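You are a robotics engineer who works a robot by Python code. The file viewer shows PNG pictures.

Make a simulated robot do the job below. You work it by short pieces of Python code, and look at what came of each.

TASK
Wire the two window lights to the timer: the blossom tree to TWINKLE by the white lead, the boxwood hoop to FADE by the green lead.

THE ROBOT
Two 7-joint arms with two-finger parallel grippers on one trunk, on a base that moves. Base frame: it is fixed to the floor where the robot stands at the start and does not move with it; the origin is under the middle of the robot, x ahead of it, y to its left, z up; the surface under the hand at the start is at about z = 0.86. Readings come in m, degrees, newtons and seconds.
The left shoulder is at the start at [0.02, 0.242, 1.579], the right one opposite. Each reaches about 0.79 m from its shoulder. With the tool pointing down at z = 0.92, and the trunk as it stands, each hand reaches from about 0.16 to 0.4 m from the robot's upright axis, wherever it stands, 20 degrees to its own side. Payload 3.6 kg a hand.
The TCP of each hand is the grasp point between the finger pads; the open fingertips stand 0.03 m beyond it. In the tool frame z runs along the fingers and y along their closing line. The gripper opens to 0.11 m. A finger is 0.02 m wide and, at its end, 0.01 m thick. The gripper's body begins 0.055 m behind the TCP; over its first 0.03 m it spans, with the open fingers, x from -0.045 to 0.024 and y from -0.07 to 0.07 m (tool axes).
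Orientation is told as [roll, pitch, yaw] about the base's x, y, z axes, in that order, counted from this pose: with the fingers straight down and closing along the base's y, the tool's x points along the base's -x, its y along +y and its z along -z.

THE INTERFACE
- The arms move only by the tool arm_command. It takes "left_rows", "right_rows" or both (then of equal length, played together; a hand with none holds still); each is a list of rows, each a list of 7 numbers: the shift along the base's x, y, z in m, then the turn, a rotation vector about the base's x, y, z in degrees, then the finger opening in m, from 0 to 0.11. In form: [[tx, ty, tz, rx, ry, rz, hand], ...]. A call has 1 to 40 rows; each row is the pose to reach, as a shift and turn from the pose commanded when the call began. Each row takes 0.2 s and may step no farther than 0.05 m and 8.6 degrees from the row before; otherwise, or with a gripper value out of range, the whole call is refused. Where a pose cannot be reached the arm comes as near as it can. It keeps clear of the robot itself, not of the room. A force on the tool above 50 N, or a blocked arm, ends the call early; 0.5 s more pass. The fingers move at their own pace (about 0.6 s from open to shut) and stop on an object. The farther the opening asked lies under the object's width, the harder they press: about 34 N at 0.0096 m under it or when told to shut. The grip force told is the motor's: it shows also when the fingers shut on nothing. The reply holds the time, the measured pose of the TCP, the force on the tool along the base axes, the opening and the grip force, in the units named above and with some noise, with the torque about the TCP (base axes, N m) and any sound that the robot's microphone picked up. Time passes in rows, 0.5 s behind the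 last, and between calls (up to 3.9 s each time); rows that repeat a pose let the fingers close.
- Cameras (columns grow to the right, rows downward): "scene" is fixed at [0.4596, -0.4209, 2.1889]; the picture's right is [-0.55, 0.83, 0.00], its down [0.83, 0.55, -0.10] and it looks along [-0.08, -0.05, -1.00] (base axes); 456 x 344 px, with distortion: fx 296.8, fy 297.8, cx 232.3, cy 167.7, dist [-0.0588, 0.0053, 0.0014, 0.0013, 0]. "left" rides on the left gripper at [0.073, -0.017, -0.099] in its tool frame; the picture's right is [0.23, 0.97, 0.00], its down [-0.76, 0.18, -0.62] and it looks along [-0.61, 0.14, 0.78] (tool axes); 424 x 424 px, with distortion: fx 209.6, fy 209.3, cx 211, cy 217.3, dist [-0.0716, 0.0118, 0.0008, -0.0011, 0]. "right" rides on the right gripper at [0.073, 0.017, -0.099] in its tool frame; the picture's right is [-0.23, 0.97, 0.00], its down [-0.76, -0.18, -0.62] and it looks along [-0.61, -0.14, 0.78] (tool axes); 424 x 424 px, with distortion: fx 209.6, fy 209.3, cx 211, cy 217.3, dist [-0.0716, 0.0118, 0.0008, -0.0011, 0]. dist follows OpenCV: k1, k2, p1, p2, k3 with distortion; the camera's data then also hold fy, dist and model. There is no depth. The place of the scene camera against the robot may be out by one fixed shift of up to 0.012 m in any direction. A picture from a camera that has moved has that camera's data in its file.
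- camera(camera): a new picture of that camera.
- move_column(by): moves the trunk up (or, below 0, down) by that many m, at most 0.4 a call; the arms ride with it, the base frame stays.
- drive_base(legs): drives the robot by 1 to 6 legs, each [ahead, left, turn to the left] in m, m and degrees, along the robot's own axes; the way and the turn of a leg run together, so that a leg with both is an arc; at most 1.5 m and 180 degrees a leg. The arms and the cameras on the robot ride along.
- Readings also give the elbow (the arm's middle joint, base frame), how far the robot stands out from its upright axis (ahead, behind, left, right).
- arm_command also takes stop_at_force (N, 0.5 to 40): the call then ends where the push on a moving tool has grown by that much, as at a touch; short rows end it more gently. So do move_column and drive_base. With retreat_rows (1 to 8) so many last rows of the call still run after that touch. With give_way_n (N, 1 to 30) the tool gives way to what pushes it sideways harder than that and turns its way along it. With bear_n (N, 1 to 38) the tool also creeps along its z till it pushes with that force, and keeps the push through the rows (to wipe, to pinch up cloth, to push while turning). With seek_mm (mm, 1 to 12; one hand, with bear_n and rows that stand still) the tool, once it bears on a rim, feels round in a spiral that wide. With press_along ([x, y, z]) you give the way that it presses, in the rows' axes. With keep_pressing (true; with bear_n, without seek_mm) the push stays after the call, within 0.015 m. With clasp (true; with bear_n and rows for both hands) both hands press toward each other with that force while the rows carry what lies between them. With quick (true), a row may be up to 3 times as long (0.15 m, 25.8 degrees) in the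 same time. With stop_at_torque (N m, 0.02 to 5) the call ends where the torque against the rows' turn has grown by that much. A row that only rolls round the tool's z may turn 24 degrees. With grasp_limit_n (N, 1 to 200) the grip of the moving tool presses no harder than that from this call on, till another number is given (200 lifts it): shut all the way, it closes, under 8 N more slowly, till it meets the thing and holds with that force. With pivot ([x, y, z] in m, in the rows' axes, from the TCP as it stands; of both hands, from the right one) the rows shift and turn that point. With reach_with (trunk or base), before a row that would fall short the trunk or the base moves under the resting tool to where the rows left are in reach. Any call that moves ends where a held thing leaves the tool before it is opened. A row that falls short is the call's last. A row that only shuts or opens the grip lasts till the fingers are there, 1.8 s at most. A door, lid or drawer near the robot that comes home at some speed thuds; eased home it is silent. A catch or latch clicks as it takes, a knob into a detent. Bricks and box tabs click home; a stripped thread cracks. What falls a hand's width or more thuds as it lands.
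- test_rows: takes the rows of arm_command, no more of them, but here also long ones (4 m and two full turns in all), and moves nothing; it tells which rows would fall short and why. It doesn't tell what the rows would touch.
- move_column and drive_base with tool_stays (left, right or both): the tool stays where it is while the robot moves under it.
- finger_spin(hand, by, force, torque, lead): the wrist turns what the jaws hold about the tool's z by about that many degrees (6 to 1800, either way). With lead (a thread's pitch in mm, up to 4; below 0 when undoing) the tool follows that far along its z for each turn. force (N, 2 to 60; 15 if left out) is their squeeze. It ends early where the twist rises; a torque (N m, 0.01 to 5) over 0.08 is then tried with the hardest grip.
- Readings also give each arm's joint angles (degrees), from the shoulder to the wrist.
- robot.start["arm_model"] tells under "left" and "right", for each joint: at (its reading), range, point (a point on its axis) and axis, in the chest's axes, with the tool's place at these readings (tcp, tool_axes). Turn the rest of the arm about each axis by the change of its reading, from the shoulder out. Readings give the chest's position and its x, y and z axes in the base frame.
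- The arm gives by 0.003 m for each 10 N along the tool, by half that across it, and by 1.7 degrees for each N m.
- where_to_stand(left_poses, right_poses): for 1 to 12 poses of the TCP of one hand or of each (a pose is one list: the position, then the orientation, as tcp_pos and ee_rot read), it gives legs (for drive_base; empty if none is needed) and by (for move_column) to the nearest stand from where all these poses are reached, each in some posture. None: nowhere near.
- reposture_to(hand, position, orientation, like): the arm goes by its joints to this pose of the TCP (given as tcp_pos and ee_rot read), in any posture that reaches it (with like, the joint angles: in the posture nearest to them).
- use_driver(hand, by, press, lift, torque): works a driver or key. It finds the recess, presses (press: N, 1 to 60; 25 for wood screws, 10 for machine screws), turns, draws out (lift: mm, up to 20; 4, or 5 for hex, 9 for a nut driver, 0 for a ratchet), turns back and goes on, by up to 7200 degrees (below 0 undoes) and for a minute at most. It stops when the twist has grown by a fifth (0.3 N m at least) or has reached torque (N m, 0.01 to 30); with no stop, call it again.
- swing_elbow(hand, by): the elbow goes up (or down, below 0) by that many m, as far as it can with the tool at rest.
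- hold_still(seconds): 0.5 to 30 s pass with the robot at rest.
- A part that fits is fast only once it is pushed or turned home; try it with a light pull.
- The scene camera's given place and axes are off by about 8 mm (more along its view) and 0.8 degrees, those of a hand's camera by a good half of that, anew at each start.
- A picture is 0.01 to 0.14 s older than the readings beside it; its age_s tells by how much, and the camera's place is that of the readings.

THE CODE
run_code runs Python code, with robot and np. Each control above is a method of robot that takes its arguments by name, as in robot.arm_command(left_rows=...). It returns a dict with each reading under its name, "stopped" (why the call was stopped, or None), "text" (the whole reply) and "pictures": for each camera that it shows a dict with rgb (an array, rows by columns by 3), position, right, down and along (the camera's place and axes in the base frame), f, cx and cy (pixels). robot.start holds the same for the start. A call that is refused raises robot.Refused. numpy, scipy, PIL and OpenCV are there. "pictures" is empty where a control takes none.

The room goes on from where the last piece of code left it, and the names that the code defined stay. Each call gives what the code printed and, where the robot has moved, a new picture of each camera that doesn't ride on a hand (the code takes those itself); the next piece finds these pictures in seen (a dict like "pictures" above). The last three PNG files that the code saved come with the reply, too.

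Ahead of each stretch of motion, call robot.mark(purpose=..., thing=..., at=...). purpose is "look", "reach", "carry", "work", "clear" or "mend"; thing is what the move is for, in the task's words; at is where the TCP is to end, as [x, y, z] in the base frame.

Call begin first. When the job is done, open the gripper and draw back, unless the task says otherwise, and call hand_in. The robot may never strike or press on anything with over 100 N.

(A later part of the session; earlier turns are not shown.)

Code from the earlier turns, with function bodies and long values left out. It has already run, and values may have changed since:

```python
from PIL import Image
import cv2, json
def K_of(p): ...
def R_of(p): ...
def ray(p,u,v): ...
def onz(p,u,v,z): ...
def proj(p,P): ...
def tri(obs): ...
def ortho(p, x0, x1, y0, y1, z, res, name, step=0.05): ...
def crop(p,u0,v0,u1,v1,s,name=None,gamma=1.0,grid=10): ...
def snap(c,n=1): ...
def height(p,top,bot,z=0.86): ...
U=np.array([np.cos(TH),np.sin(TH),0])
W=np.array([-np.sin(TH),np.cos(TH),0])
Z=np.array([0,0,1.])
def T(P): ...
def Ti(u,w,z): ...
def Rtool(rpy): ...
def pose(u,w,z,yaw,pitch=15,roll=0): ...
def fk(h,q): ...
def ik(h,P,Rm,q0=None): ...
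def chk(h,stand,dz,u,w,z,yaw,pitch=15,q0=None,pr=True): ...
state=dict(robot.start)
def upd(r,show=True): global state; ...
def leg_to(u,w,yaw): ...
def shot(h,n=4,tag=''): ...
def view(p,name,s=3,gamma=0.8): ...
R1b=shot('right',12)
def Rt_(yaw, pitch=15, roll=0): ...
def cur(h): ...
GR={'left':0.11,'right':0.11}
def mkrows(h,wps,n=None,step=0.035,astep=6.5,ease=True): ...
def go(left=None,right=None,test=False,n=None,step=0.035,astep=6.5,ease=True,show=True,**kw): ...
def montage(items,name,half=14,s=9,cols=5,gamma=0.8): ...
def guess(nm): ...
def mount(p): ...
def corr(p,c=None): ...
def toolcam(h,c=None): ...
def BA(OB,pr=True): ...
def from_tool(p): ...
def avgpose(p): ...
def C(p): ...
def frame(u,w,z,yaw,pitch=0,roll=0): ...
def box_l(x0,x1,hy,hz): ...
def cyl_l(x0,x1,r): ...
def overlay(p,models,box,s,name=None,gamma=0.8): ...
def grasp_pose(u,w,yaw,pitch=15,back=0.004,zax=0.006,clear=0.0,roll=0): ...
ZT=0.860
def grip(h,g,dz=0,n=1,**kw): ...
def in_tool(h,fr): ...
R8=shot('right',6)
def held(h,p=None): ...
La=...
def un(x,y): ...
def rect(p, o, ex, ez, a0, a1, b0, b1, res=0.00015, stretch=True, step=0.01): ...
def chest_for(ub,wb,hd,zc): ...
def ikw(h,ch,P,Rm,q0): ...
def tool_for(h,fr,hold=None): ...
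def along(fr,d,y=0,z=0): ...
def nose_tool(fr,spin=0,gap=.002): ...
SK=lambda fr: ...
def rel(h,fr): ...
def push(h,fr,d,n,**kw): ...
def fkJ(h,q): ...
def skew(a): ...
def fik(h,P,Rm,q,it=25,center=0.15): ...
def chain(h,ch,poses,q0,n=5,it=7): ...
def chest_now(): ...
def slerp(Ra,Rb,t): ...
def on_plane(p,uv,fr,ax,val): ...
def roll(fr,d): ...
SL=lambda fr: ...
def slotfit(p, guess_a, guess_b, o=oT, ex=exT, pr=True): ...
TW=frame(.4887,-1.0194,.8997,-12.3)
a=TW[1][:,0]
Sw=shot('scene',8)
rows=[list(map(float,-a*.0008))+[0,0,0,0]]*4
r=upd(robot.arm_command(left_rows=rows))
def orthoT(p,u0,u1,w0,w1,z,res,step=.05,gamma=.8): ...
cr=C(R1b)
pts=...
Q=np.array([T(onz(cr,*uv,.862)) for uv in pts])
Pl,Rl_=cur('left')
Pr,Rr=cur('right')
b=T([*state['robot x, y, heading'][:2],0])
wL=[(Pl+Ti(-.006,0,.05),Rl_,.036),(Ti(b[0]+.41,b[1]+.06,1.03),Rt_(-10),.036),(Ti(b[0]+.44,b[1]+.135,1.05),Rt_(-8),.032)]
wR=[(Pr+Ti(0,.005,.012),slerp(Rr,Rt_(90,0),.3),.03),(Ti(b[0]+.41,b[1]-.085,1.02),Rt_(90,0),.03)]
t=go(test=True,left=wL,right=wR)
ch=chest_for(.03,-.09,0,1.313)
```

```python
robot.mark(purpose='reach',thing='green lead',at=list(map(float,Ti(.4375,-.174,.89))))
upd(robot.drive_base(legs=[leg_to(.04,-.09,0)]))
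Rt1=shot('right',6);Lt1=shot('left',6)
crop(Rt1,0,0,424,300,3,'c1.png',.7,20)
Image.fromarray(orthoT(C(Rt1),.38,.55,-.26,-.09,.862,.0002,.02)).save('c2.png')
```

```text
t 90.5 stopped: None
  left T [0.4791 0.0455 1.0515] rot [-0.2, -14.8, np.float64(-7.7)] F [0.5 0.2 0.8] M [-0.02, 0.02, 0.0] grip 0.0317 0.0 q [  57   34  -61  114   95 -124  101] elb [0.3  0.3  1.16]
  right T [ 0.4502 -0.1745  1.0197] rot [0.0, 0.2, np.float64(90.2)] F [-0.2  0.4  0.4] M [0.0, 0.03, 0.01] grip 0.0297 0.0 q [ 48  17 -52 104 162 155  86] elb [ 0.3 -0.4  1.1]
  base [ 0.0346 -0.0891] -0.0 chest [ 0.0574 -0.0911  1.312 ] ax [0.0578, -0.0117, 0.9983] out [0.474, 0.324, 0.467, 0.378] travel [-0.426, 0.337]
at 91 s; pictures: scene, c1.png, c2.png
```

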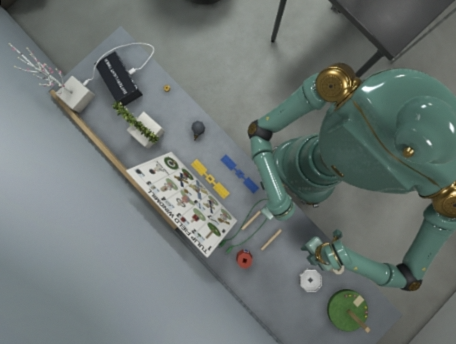

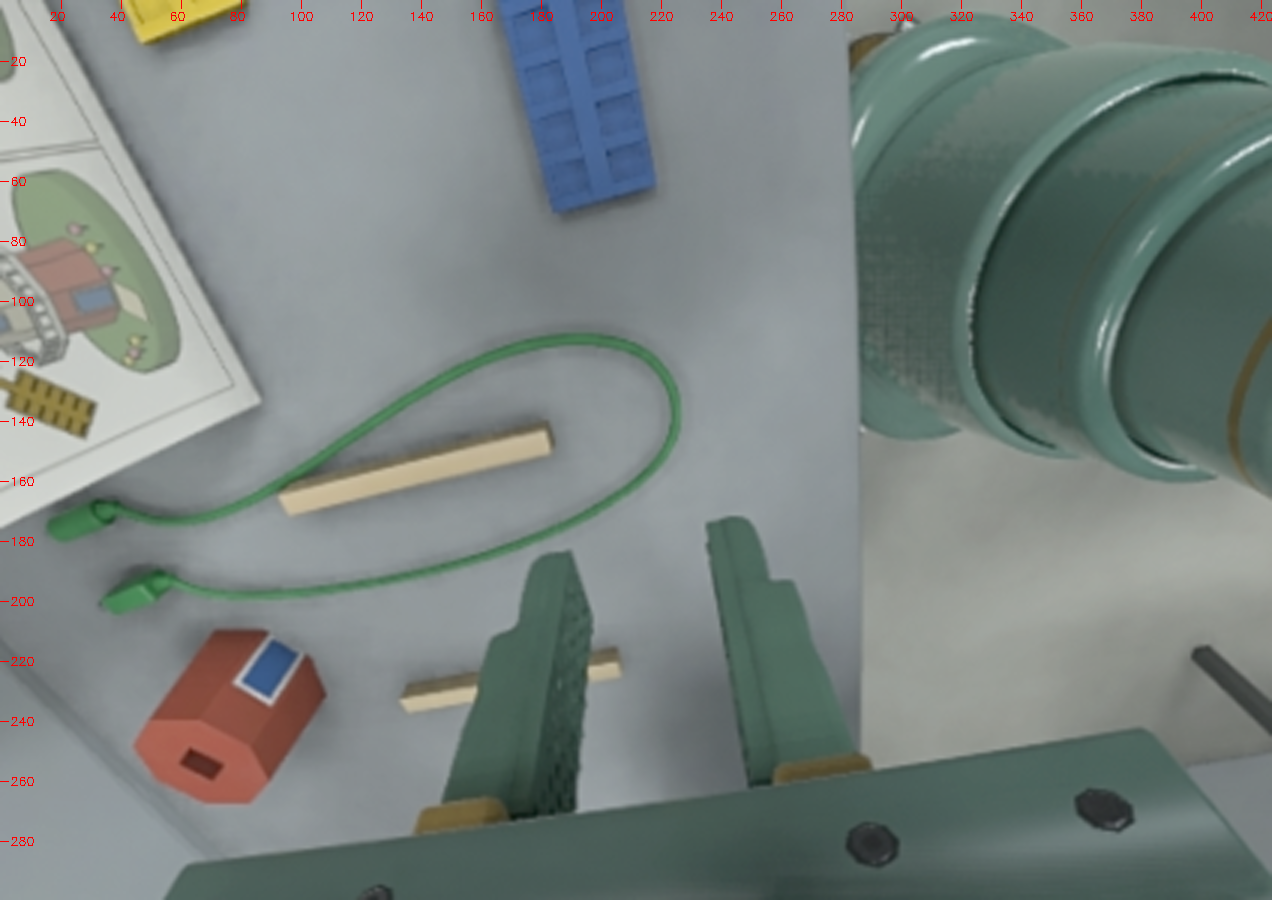

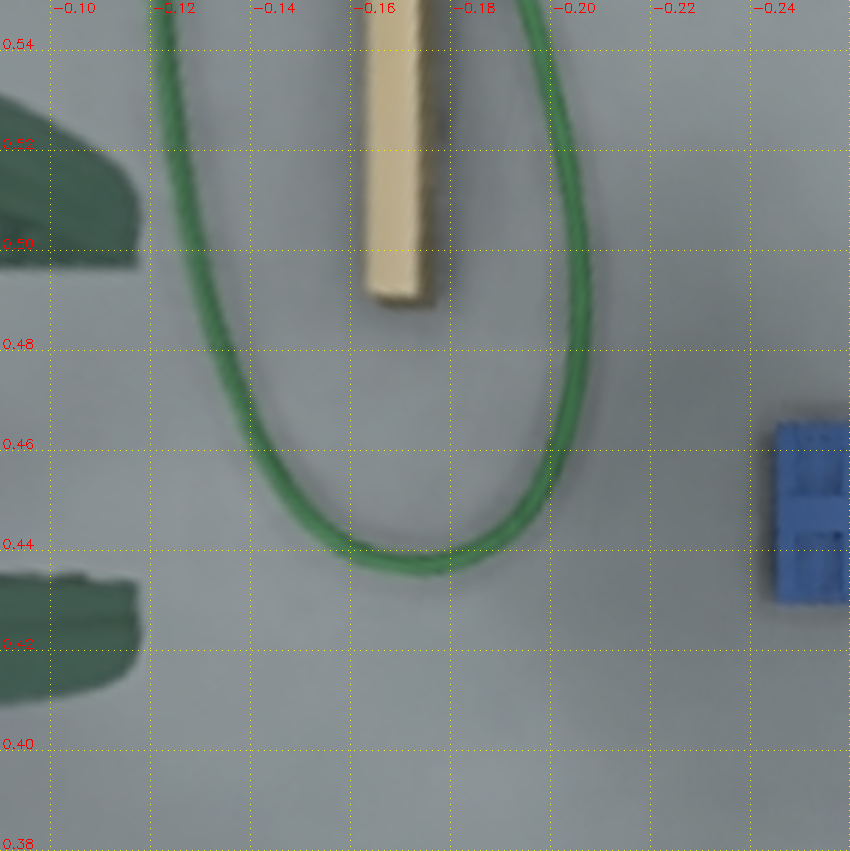

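```python
Rg_=Rt_(90,0)
kw=dict(right=[(Ti(.439,-.1735,.93),Rg_,.024),(Ti(.438,-.1735,.898),Rg_,.02)])
t=go(test=True,right=kw['right']+[(Ti(.438,-.1735,.887),Rg_,.02),(Ti(.465,-.174,.99),Rg_,.02),(Ti(.52,-.172,1.075),Rg_,.02),(Ti(.59,-.17,1.125),Rg_,.02)])
if 'every row' in t:
    go(step=.025,show=False,**kw)
    go(right=[(Ti(.438,-.1735,.887),Rg_,.02)],step=.004,ease=False,stop_at_force=3)
    if state['stopped']:
        grip('right',0,.0002,3)
    Rt2=shot('right',6); crop(Rt2,150,130,280,240,8,'c1.png',.7,10)
```

```text
16 rows: every row is in reach
t 94.4 stopped: stopped in row 3 (right hand): the force on the tool changed by as much as was asked; the commanded pose now lies on the row's line, as far along as the tool got
  left T [0.4785 0.045  1.0504] rot [-0.1, -14.8, np.float64(-7.8)] F [ 0.1 -0.2 -0.5] M [0.0, 0.0, -0.01] grip 0.0317 0.1 q [  57   34  -61  114   95 -124  101] elb [0.31 0.3  1.16]
  right T [ 0.4379 -0.1738  0.8895] rot [-0.1, 0.2, np.float64(90.2)] F [ 1.  -0.3  1.4] M [0.02, 0.0, -0.03] grip 0.0195 0.1 q [ 24   4 -36  92 145 135  77] elb [ 0.21 -0.34  1.03]
  base [ 0.0346 -0.0894] -0.0 chest [ 0.0557 -0.0906  1.3126] ax [0.057, -0.0125, 0.9983] out [0.474, 0.324, 0.465, 0.314] travel [-0.427, 0.336]
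  extra {"right joints allow a turn about the tool's z of": [60.0, -260.0], 'stopped in row 3 (right hand)': "the force on the tool changed by as much as was asked; the commanded pose now lies on the row's line, as far along as the tool got"}
t 95.4 stopped: None
  left T [0.4787 0.0449 1.0502] rot [-0.1, -14.8, np.float64(-7.8)] F [ 0.3  0.8 -0.3] M [0.0, 0.03, 0.03] grip 0.0317 0.0 q [  57   34  -61  114   95 -124  101] elb [0.3  0.3  1.16]
  right T [ 0.4378 -0.1735  0.8899] rot [0.0, 0.3, np.float64(90.1)] F [0.8 0.2 0.5] M [0.03, -0.01, -0.01] grip 0.0029 33.6 q [ 23   4 -35  92 144 135  76] elb [ 0.21 -0.33  1.02]
  base [ 0.0345 -0.0894] -0.0 chest [ 0.056  -0.0907  1.3131] ax [0.057, -0.0126, 0.9983] out [0.474, 0.324, 0.465, 0.31] travel [-0.427, 0.336]
  extra {'left_mean force': [-0.24, -0.03, 0.26], 'right_mean force': [0.41, 0.29, 0.47], "right joints allow a turn about the tool's z of": [50.0, -260.0]}
at 95 s; pictures: scene, c1.png
```

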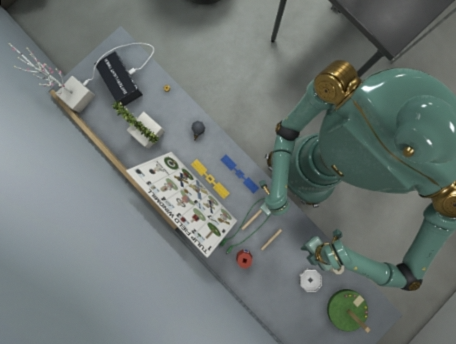

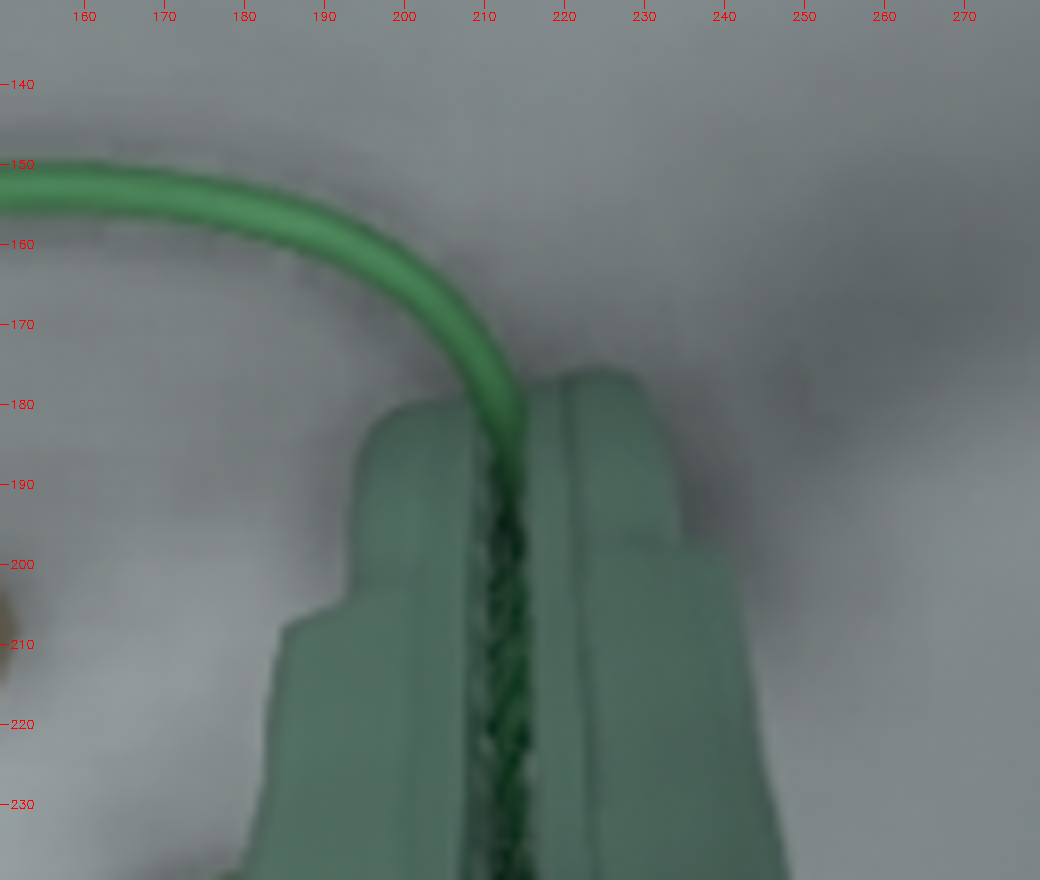

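```python
robot.mark(purpose='carry',thing='green lead, out into the open',at=list(map(float,Ti(.42,.06,.89))))
go(right=[(Ti(.447,-.174,.94),Rg_,0),(Ti(.472,-.174,.99),Rg_,0),(Ti(.525,-.172,1.06),Rg_,0),(Ti(.585,-.17,1.115),Rg_,0)],step=.022)
Rt3=shot('right',4);Lt3=shot('left',4)
crop(Rt3,0,0,424,300,3,'c1.png',.7,20);crop(Lt3,0,0,424,300,3,'c2.png',.7,20)
```

```text
t 99.2 stopped: None
  left T [0.4788 0.045  1.0503] rot [-0.1, -14.8, np.float64(-7.8)] F [0.6 0.  0.2] M [0.03, 0.0, -0.02] grip 0.0317 0.0 q [  57   34  -61  114   95 -124  101] elb [0.3  0.3  1.16]
  right T [ 0.5851 -0.171   1.1172] rot [-0.2, -0.5, np.float64(89.7)] F [1.1 0.6 0.2] M [0.0, -0.01, 0.0] grip 0.0029 34.4 q [ 67   2 -39  67 150 160  59] elb [ 0.37 -0.33  1.19]
  base [ 0.0345 -0.0894] -0.0 chest [ 0.0561 -0.0906  1.3127] ax [0.0573, -0.0125, 0.9983] out [0.606, 0.324, 0.465, 0.309] travel [-0.427, 0.336]
  extra {"right joints allow a turn about the tool's z of": [110.0, -240.0]}
at 99 s; pictures: scene, c1.png, c2.png
```

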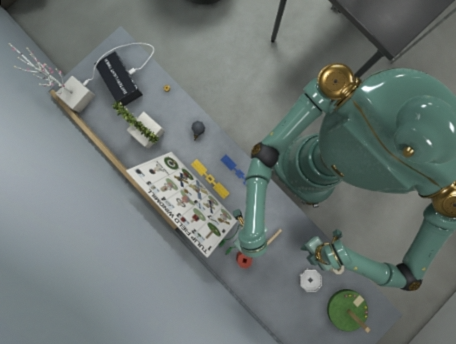

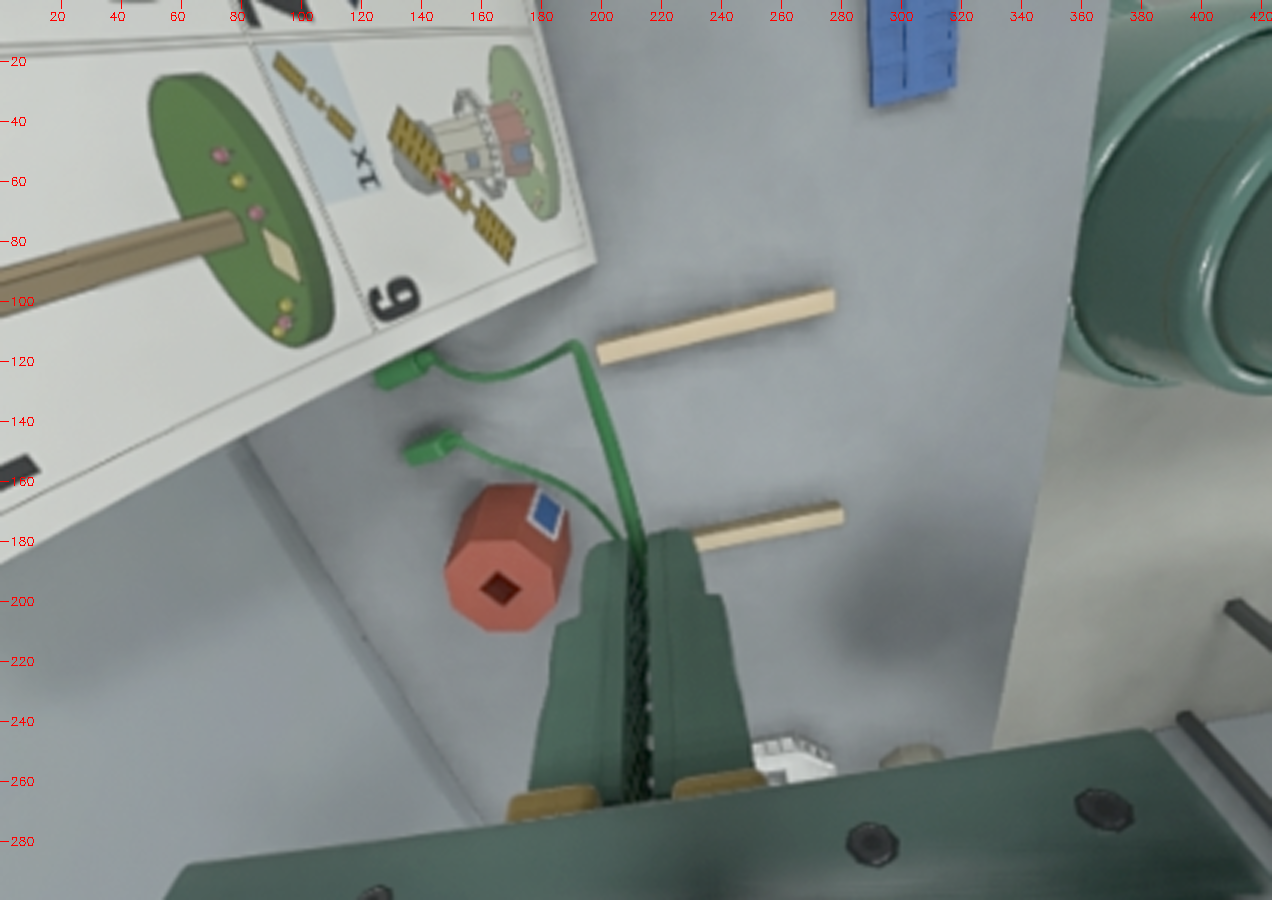

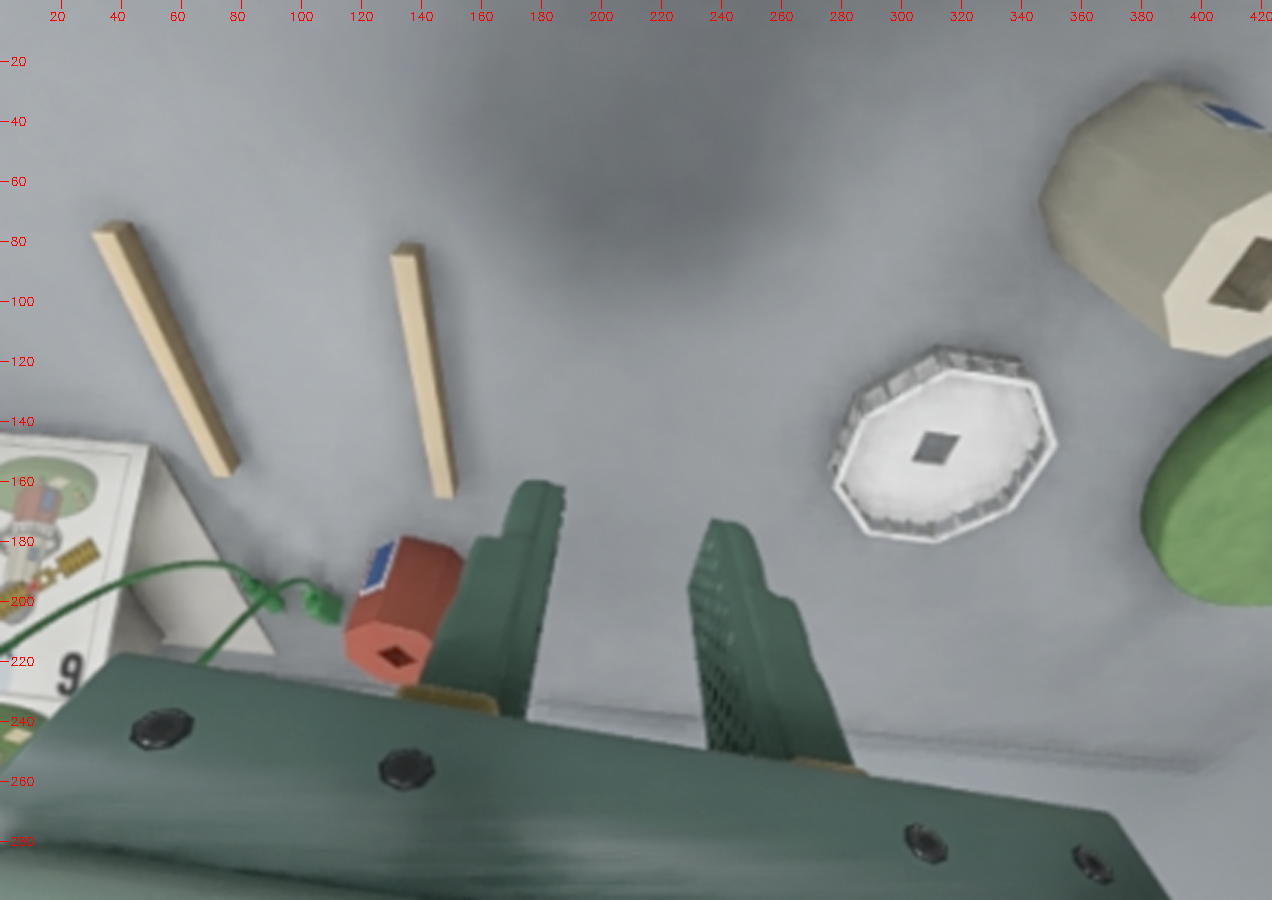

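```python
kw=dict(right=[(Ti(.622,-.168,1.14),Rg_,0)])
t=go(test=True,**kw)
if 'every row' in t: go(step=.015,show=False,**kw)
upd(robot.move_column(by=0.15))
Rt4=shot('right',2);Lt4=shot('left',2)
crop(Rt4,0,0,424,300,3,'c1.png',.7,20);crop(Lt4,0,0,424,300,3,'c2.png',.7,20)
```

```text
3 rows: every row is in reach
t 103.3 stopped: None
  left T [0.479  0.0444 1.1994] rot [-0.1, -14.8, np.float64(-7.8)] F [ 0.3 -0.   0.4] M [-0.03, 0.0, 0.01] grip 0.0317 0.1 q [  70   37  -80  110   94 -105   96] elb [0.31 0.31 1.37]
  right T [ 0.6224 -0.1672  1.2868] rot [0.0, 0.1, np.float64(90.1)] F [-0.3 -0.2 -1.2] M [0.01, 0.04, -0.02] grip 0.0028 33.6 q [ 74 -22  15  37 103 142  44] elb [ 0.34 -0.23  1.41]
  base [ 0.0346 -0.0894] -0.0 chest [ 0.0406 -0.0919  1.4637] ax [0.0108, -0.0023, 0.9999] out [0.648, 0.324, 0.471, 0.311] travel [-0.577, 0.186]
at 103 s; pictures: scene, c1.png, c2.png
```

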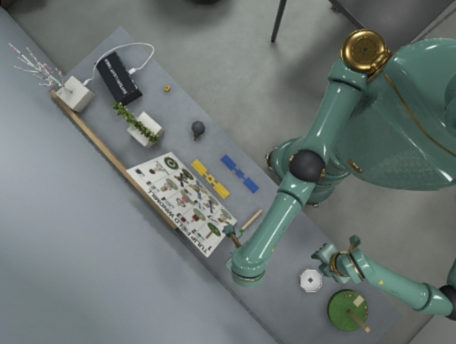

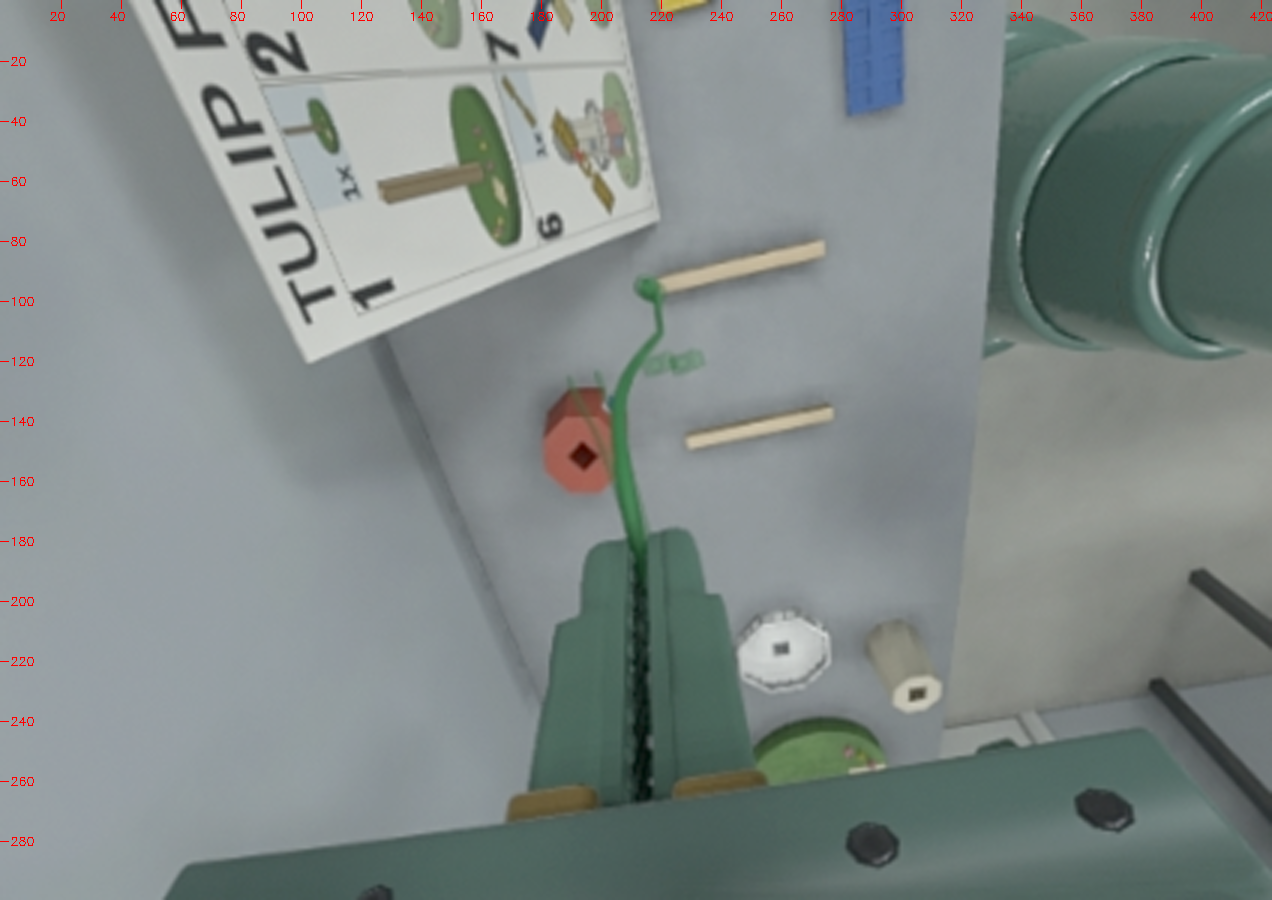

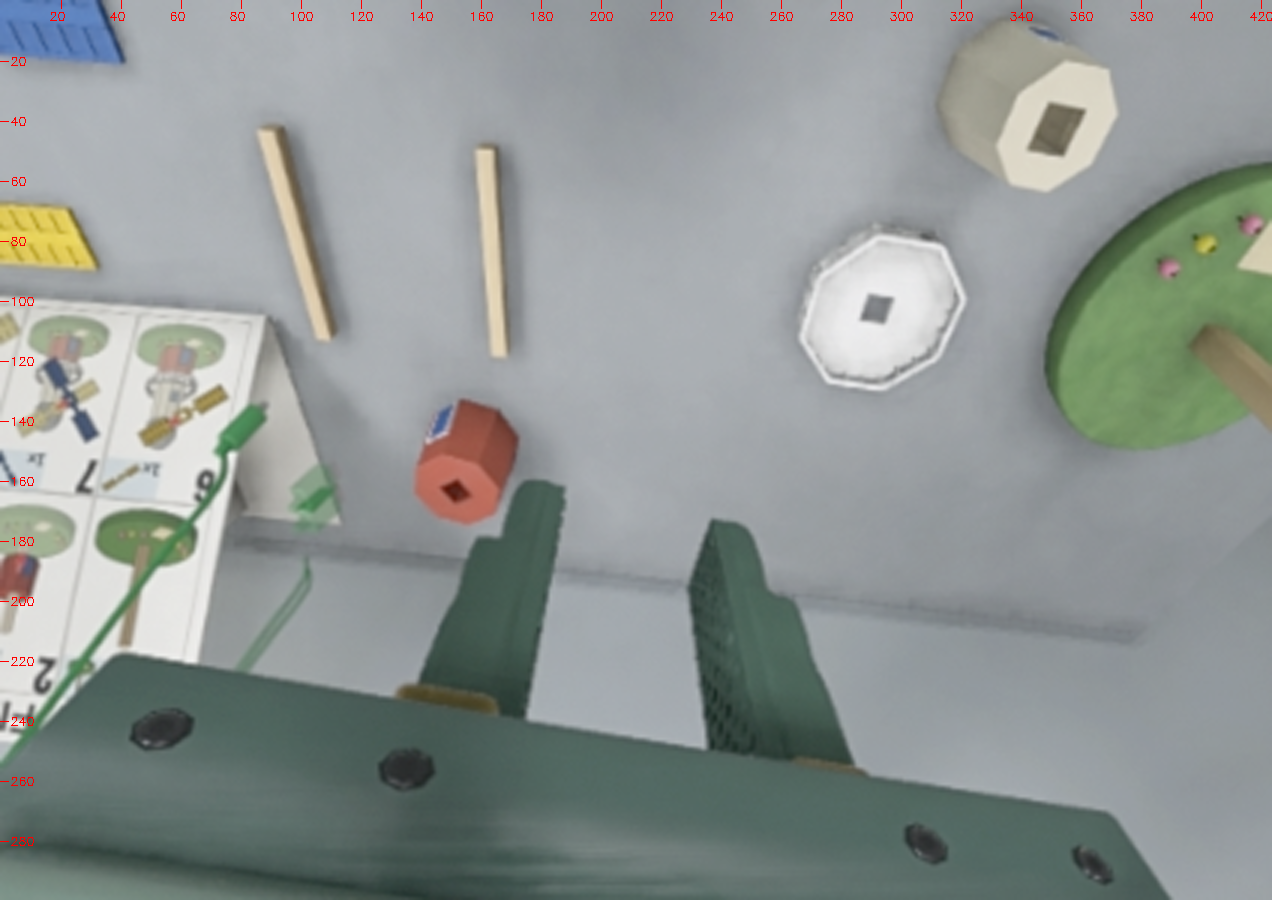

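```python
upd(robot.drive_base(legs=[leg_to(.10,.13,0)]))
Rt5=shot('right',1);Lt5=shot('left',1)
crop(Rt5,0,0,424,300,3,'c1.png',.7,20);crop(Lt5,0,0,424,300,3,'c2.png',.7,20)
```

```text
t 109.8 stopped: None
  left T [0.544  0.2646 1.1999] rot [-0.1, -14.8, np.float64(-7.8)] F [ 0.  -0.1 -0.1] M [-0.02, -0.05, 0.0] grip 0.0317 0.1 q [  70   37  -80  110   94 -105   96] elb [0.38 0.54 1.38]
  right T [0.6882 0.052  1.2871] rot [0.0, 0.1, np.float64(90.0)] F [-1.3  0.6 -0.1] M [0.0, 0.02, -0.03] grip 0.0028 33.3 q [ 74 -22  14  38 103 142  44] elb [ 0.41 -0.    1.41]
  base [0.0996 0.129 ] 0.4 chest [0.1047 0.1285 1.4626] ax [0.0101, -0.0027, 0.9999] out [0.647, 0.316, 0.471, 0.312] travel [-0.577, 0.186]
at 110 s; pictures: scene, c1.png, c2.png
```

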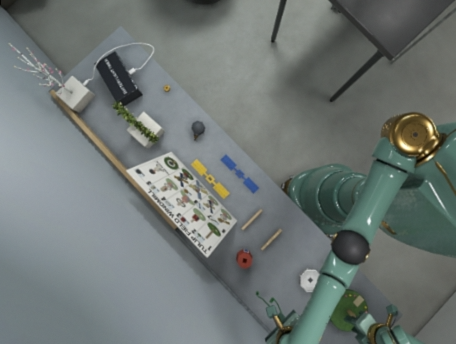

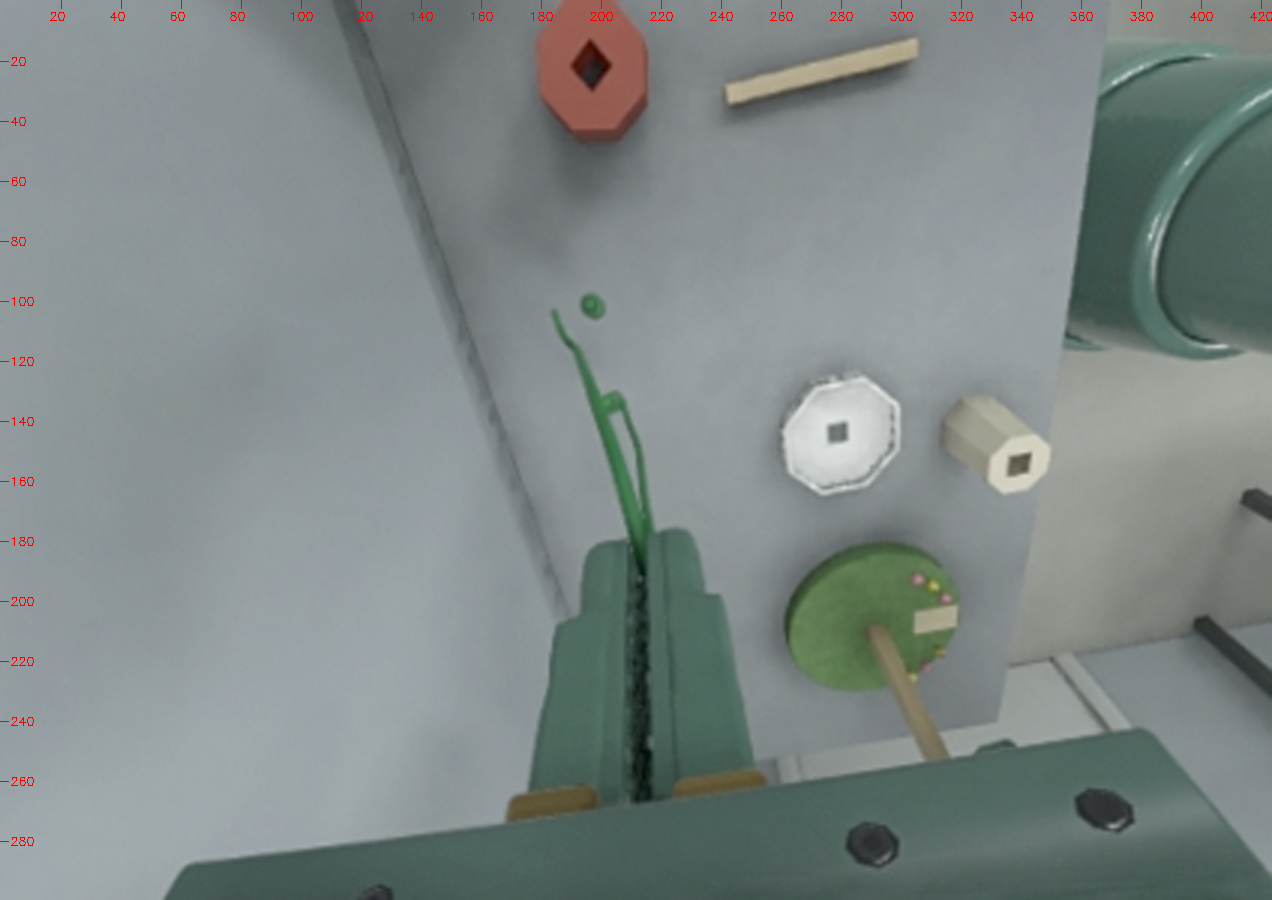

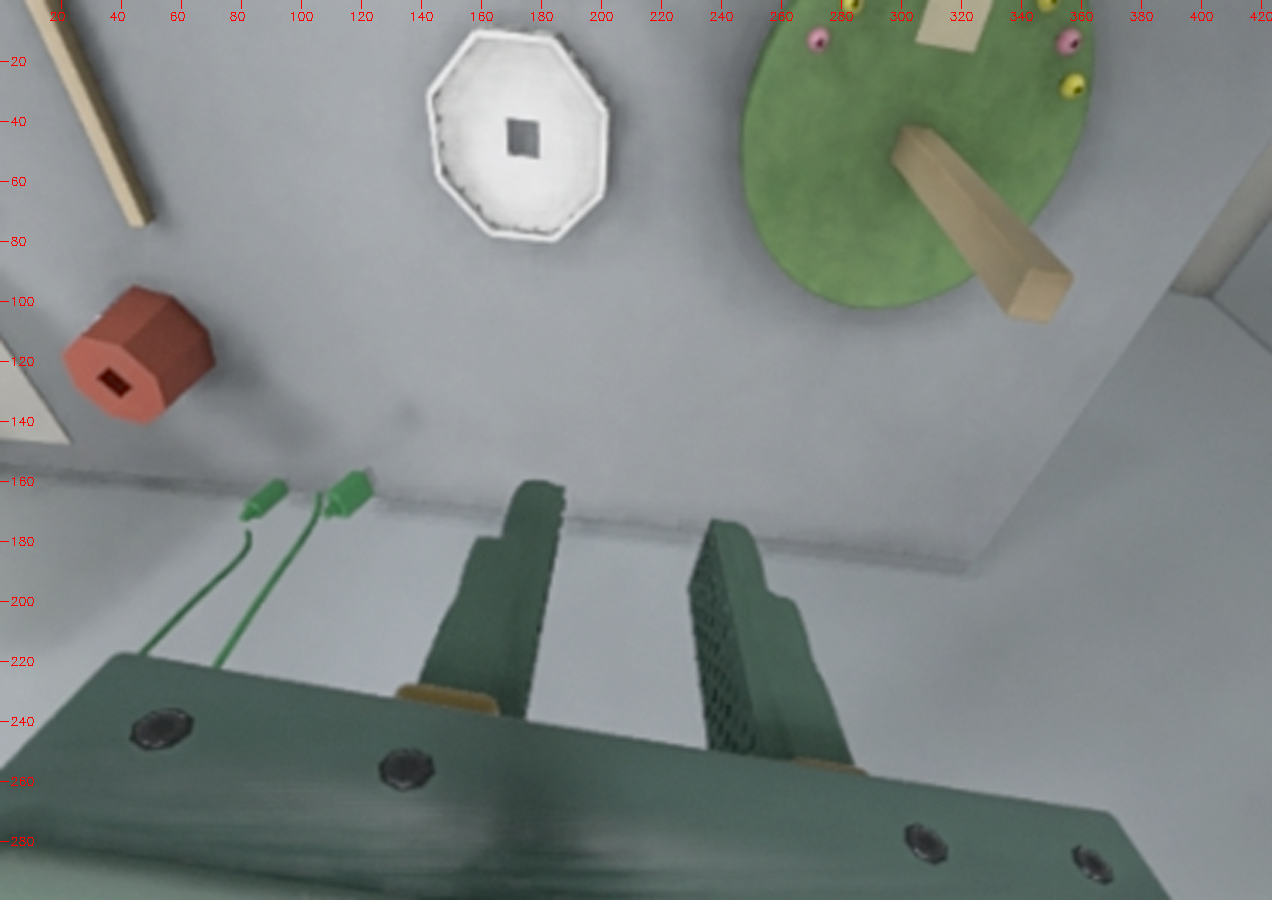

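```python
print(T(tri([(C(Rt5),197,101),(C(Lt5),88,165)])[0]),T(tri([(C(Rt5),203,134),(C(Lt5),116,164)])[0]))
upd(robot.move_column(by=-0.085))
Rt6=shot('right',1);Lt6=shot('left',1)
crop(Rt6,100,0,350,250,4,'c1.png',.7,20);crop(Lt6,0,50,250,250,4,'c2.png',.7,20)
wp=[(Ti(.655,.055,1.18),Rg_,0),(Ti(.59,.055,1.14),Rg_,0),(Ti(.50,.055,1.075),Rg_,0),(Ti(.43,.055,.99),Rg_,0),(Ti(.40,.055,.90),Rg_,0)]
go(test=True,right=wp,step=.022)
```

```text
[0.7149 0.0354 0.984 ] [0.7157 0.0907 0.9783]
t 115.4 stopped: None
  left T [0.5444 0.2662 1.1153] rot [-0.1, -14.9, np.float64(-7.8)] F [-0.2 -0.2 -0.1] M [-0.01, -0.03, 0.02] grip 0.0317 0.1 q [ 77  38 -87 112  94 -99  97] elb [0.39 0.54 1.31]
  right T [0.6879 0.0525 1.2038] rot [0.0, 0.1, np.float64(90.0)] F [ 0.  -0.2 -0.4] M [0.0, -0.01, 0.01] grip 0.0028 33.9 q [ 73 -24  16  43  96 146  38] elb [0.42 0.   1.31]
  base [0.0995 0.129 ] 0.4 chest [0.1111 0.1296 1.3788] ax [0.0297, -0.0065, 0.9995] out [0.646, 0.316, 0.472, 0.312] travel [-0.492, 0.271]
25 rows: every row is in reach
at 116 s; pictures: scene, c1.png, c2.png
```

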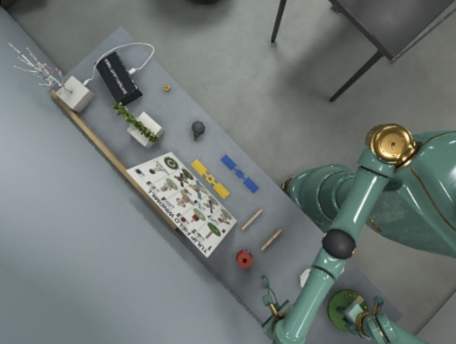

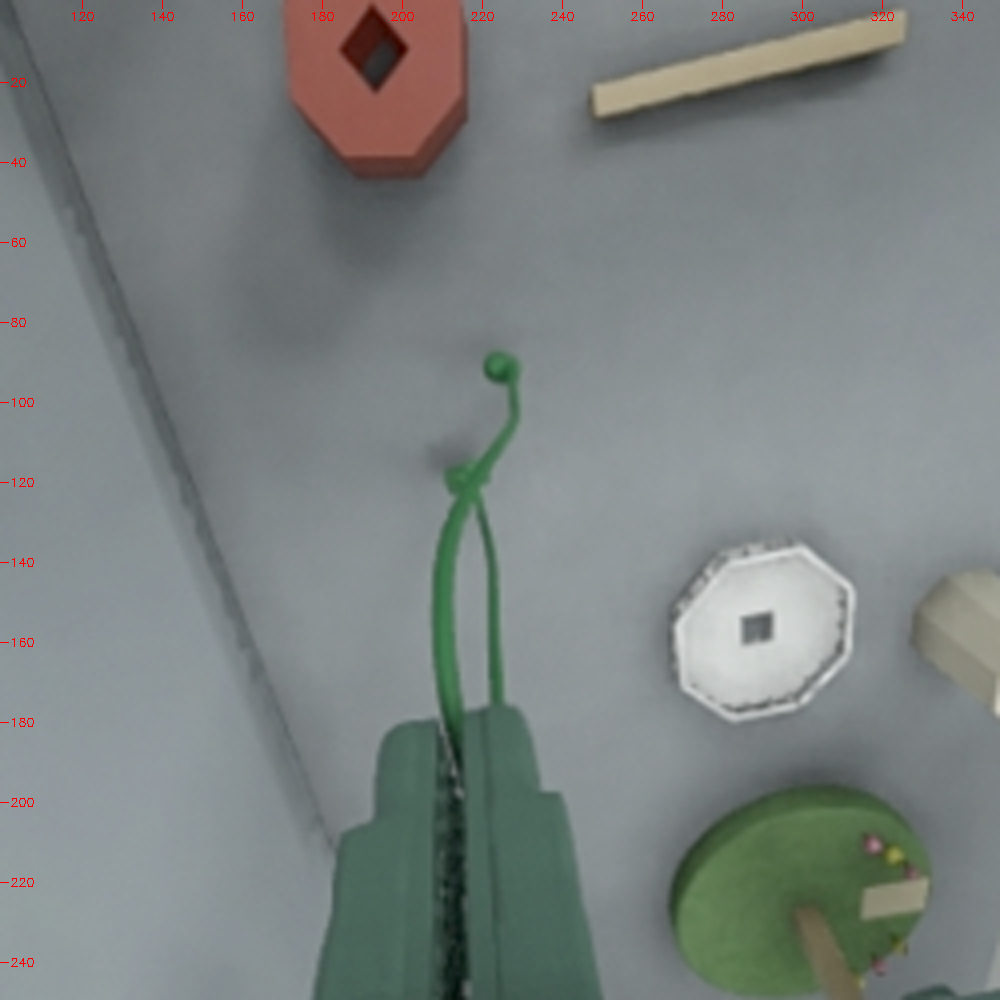

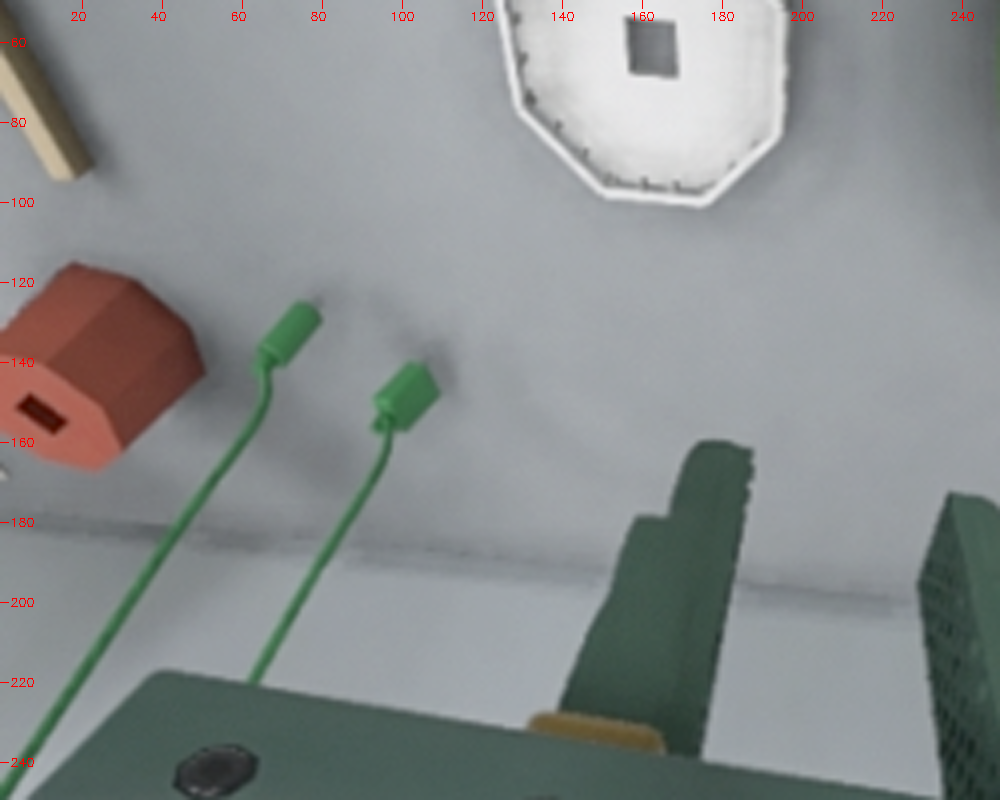

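```python
wp=[(Ti(.66,.056,1.185),Rg_,0),(Ti(.58,.058,1.145),Rg_,0),(Ti(.48,.058,1.07),Rg_,0),(Ti(.418,.058,.99),Rg_,0),(Ti(.386,.058,.897),Rg_,0)]
t=go(test=True,right=wp,step=.024)
if 'every row' in t:
    go(right=wp,step=.024)
    Rt7=shot('right',4);Lt7=shot('left',4)
    crop(Rt7,0,0,424,300,3,'c1.png',.7,20);crop(Lt7,0,0,250,250,4,'c2.png',.7,20)
```

```text
24 rows: every row is in reach
t 126.0 stopped: None
  left T [0.5442 0.2658 1.1149] rot [-0.1, -14.8, np.float64(-7.8)] F [ 0.1  0.7 -1. ] M [0.03, -0.03, 0.03] grip 0.0317 0.2 q [ 77  38 -87 112  94 -99  97] elb [0.39 0.54 1.31]
  right T [0.3856 0.056  0.8982] rot [0.0, 0.0, np.float64(90.0)] F [ 0.6  0.7 -0.6] M [0.02, 0.01, -0.01] grip 0.0027 34.0 q [  3   6 -39 103 142 124  86] elb [ 0.16 -0.12  1.07]
  base [0.0995 0.1289] 0.4 chest [0.1118 0.1303 1.3779] ax [0.03, -0.0066, 0.9995] out [0.474, 0.316, 0.472, 0.32] travel [-0.492, 0.271]
  extra {"right joints allow a turn about the tool's z of": [30.0, -280.0]}
at 126 s; pictures: scene, c1.png, c2.png
```

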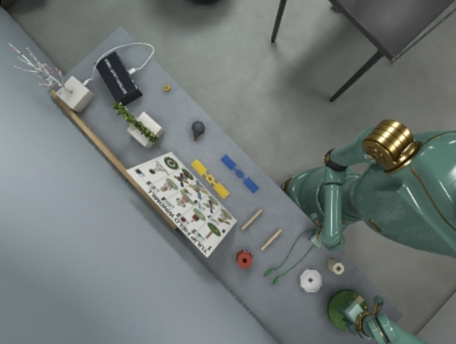

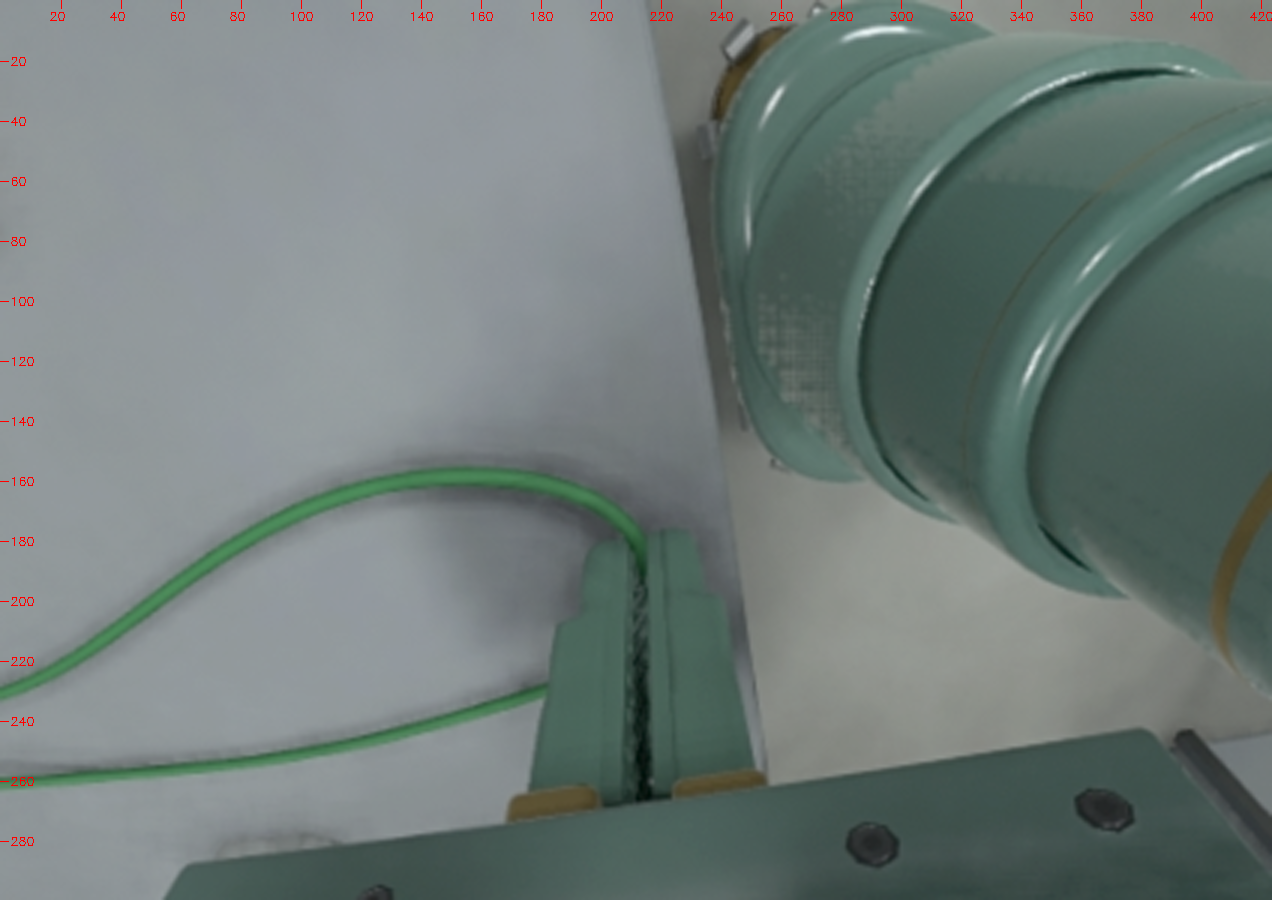

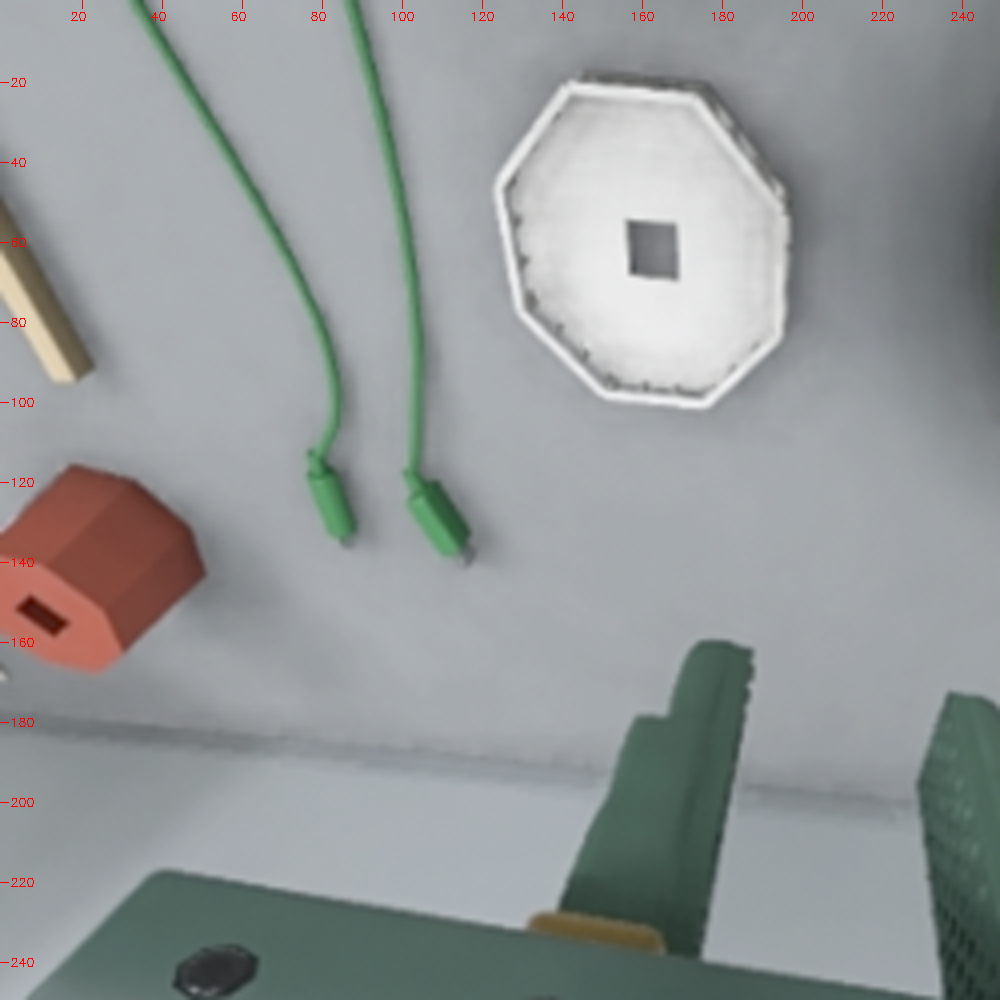

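```python
l7=C(Lt7)
bb=[T(onz(l7,*uv,.866)) for uv in [(79.8,117.3),(85.5,133)]]; aa=[T(onz(l7,*uv,.8775)) for uv in [(103.3,125.8),(112.8,138)]]
print(bb,aa)
for q in (bb,aa): d=q[1]-q[0]; print((q[0]+q[1])/2,np.degrees(np.arctan2(d[1],d[0])),np.linalg.norm(d))
cB=(bb[0]+bb[1])/2; d=bb[1]-bb[0]; yB=np.degrees(np.arctan2(d[1],d[0]))
P,Rm=grasp_pose(cB[0],cB[1],yB)
Pc,Rc_=cur('right')
wp=[(Pc+Ti(.005,0,.04),Rc_,.024),(Ti(.50,.045,1.02),slerp(Rc_,Rm,.5),.03),(P+Ti(-.012,0,.185),Rm,.03)]
GR['right']=.024; t=go(test=True,right=wp); GR['right']=0
```

```text
[array([0.6426, 0.0367, 0.866 ]), array([0.6727, 0.0356, 0.866 ])] [array([0.648 , 0.0805, 0.8775]), array([0.6703, 0.0908, 0.8775])]
[0.65765 0.03615 0.866  ] -2.092934305288152 0.030120092961343943
[0.65915 0.08565 0.8775 ] 24.791431662937445 0.024563794495150774
20 rows: every row is in reach
at 126 s; pictures: scene
```

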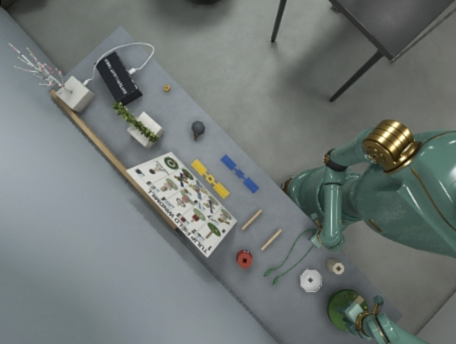

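```python
robot.mark(purpose='reach',thing='green lead, round plug',at=list(map(float,P)))
upd(robot.arm_command(right_rows=[[0,0,0,0,0,0,.024]]*2),False); GR['right']=.024
go(right=wp,show=False)
Ru0=shot('right',4)
upd(robot.move_column(by=-0.125))
Ru=shot('right',8);Lu=shot('left',8)
B=(frame(cB[0],cB[1],ZT+.006,yB),cyl_l(-.014,.014,.006),(255,0,0)); cA=(aa[0]+aa[1])/2
Ae=box_l(-.0135,.0135,.005,.00875)+box_l(.0135,.023,.00225,.006)
A=(frame(cA[0],cA[1],ZT+.00875,24.8),Ae,(255,0,0))
overlay(C(Ru),[A,B],(180,110,320,210),9,'c1.png'); overlay(C(Lu),[A,B],(10,110,130,210),9,'c2.png'); crop(Ru,180,110,320,210,9,'c3.png',.7,10)
```

```text
t 133.4 stopped: None
  left T [0.5438 0.2666 0.9918] rot [-0.1, -14.9, np.float64(-7.8)] F [-0.5 -0.1  0.3] M [-0.02, -0.01, 0.0] grip 0.0317 0.1 q [ 84  39 -91 117  94 -98 101] elb [0.41 0.54 1.2 ]
  right T [0.6359 0.0382 0.951 ] rot [0.1, -14.8, np.float64(-1.9)] F [-0.1  0.5  0.9] M [-0.01, 0.02, 0.0] grip 0.0295 0.1 q [ 37 -13 -13  88 119 137 144] elb [ 0.34 -0.04  1.01]
  base [0.0995 0.129 ] 0.4 chest [0.1343 0.1289 1.2537] ax [0.0914, -0.0202, 0.9956] out [0.563, 0.316, 0.478, 0.306] travel [-0.367, 0.396]
at 133 s; pictures: scene, c1.png, c2.png, c3.png
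```

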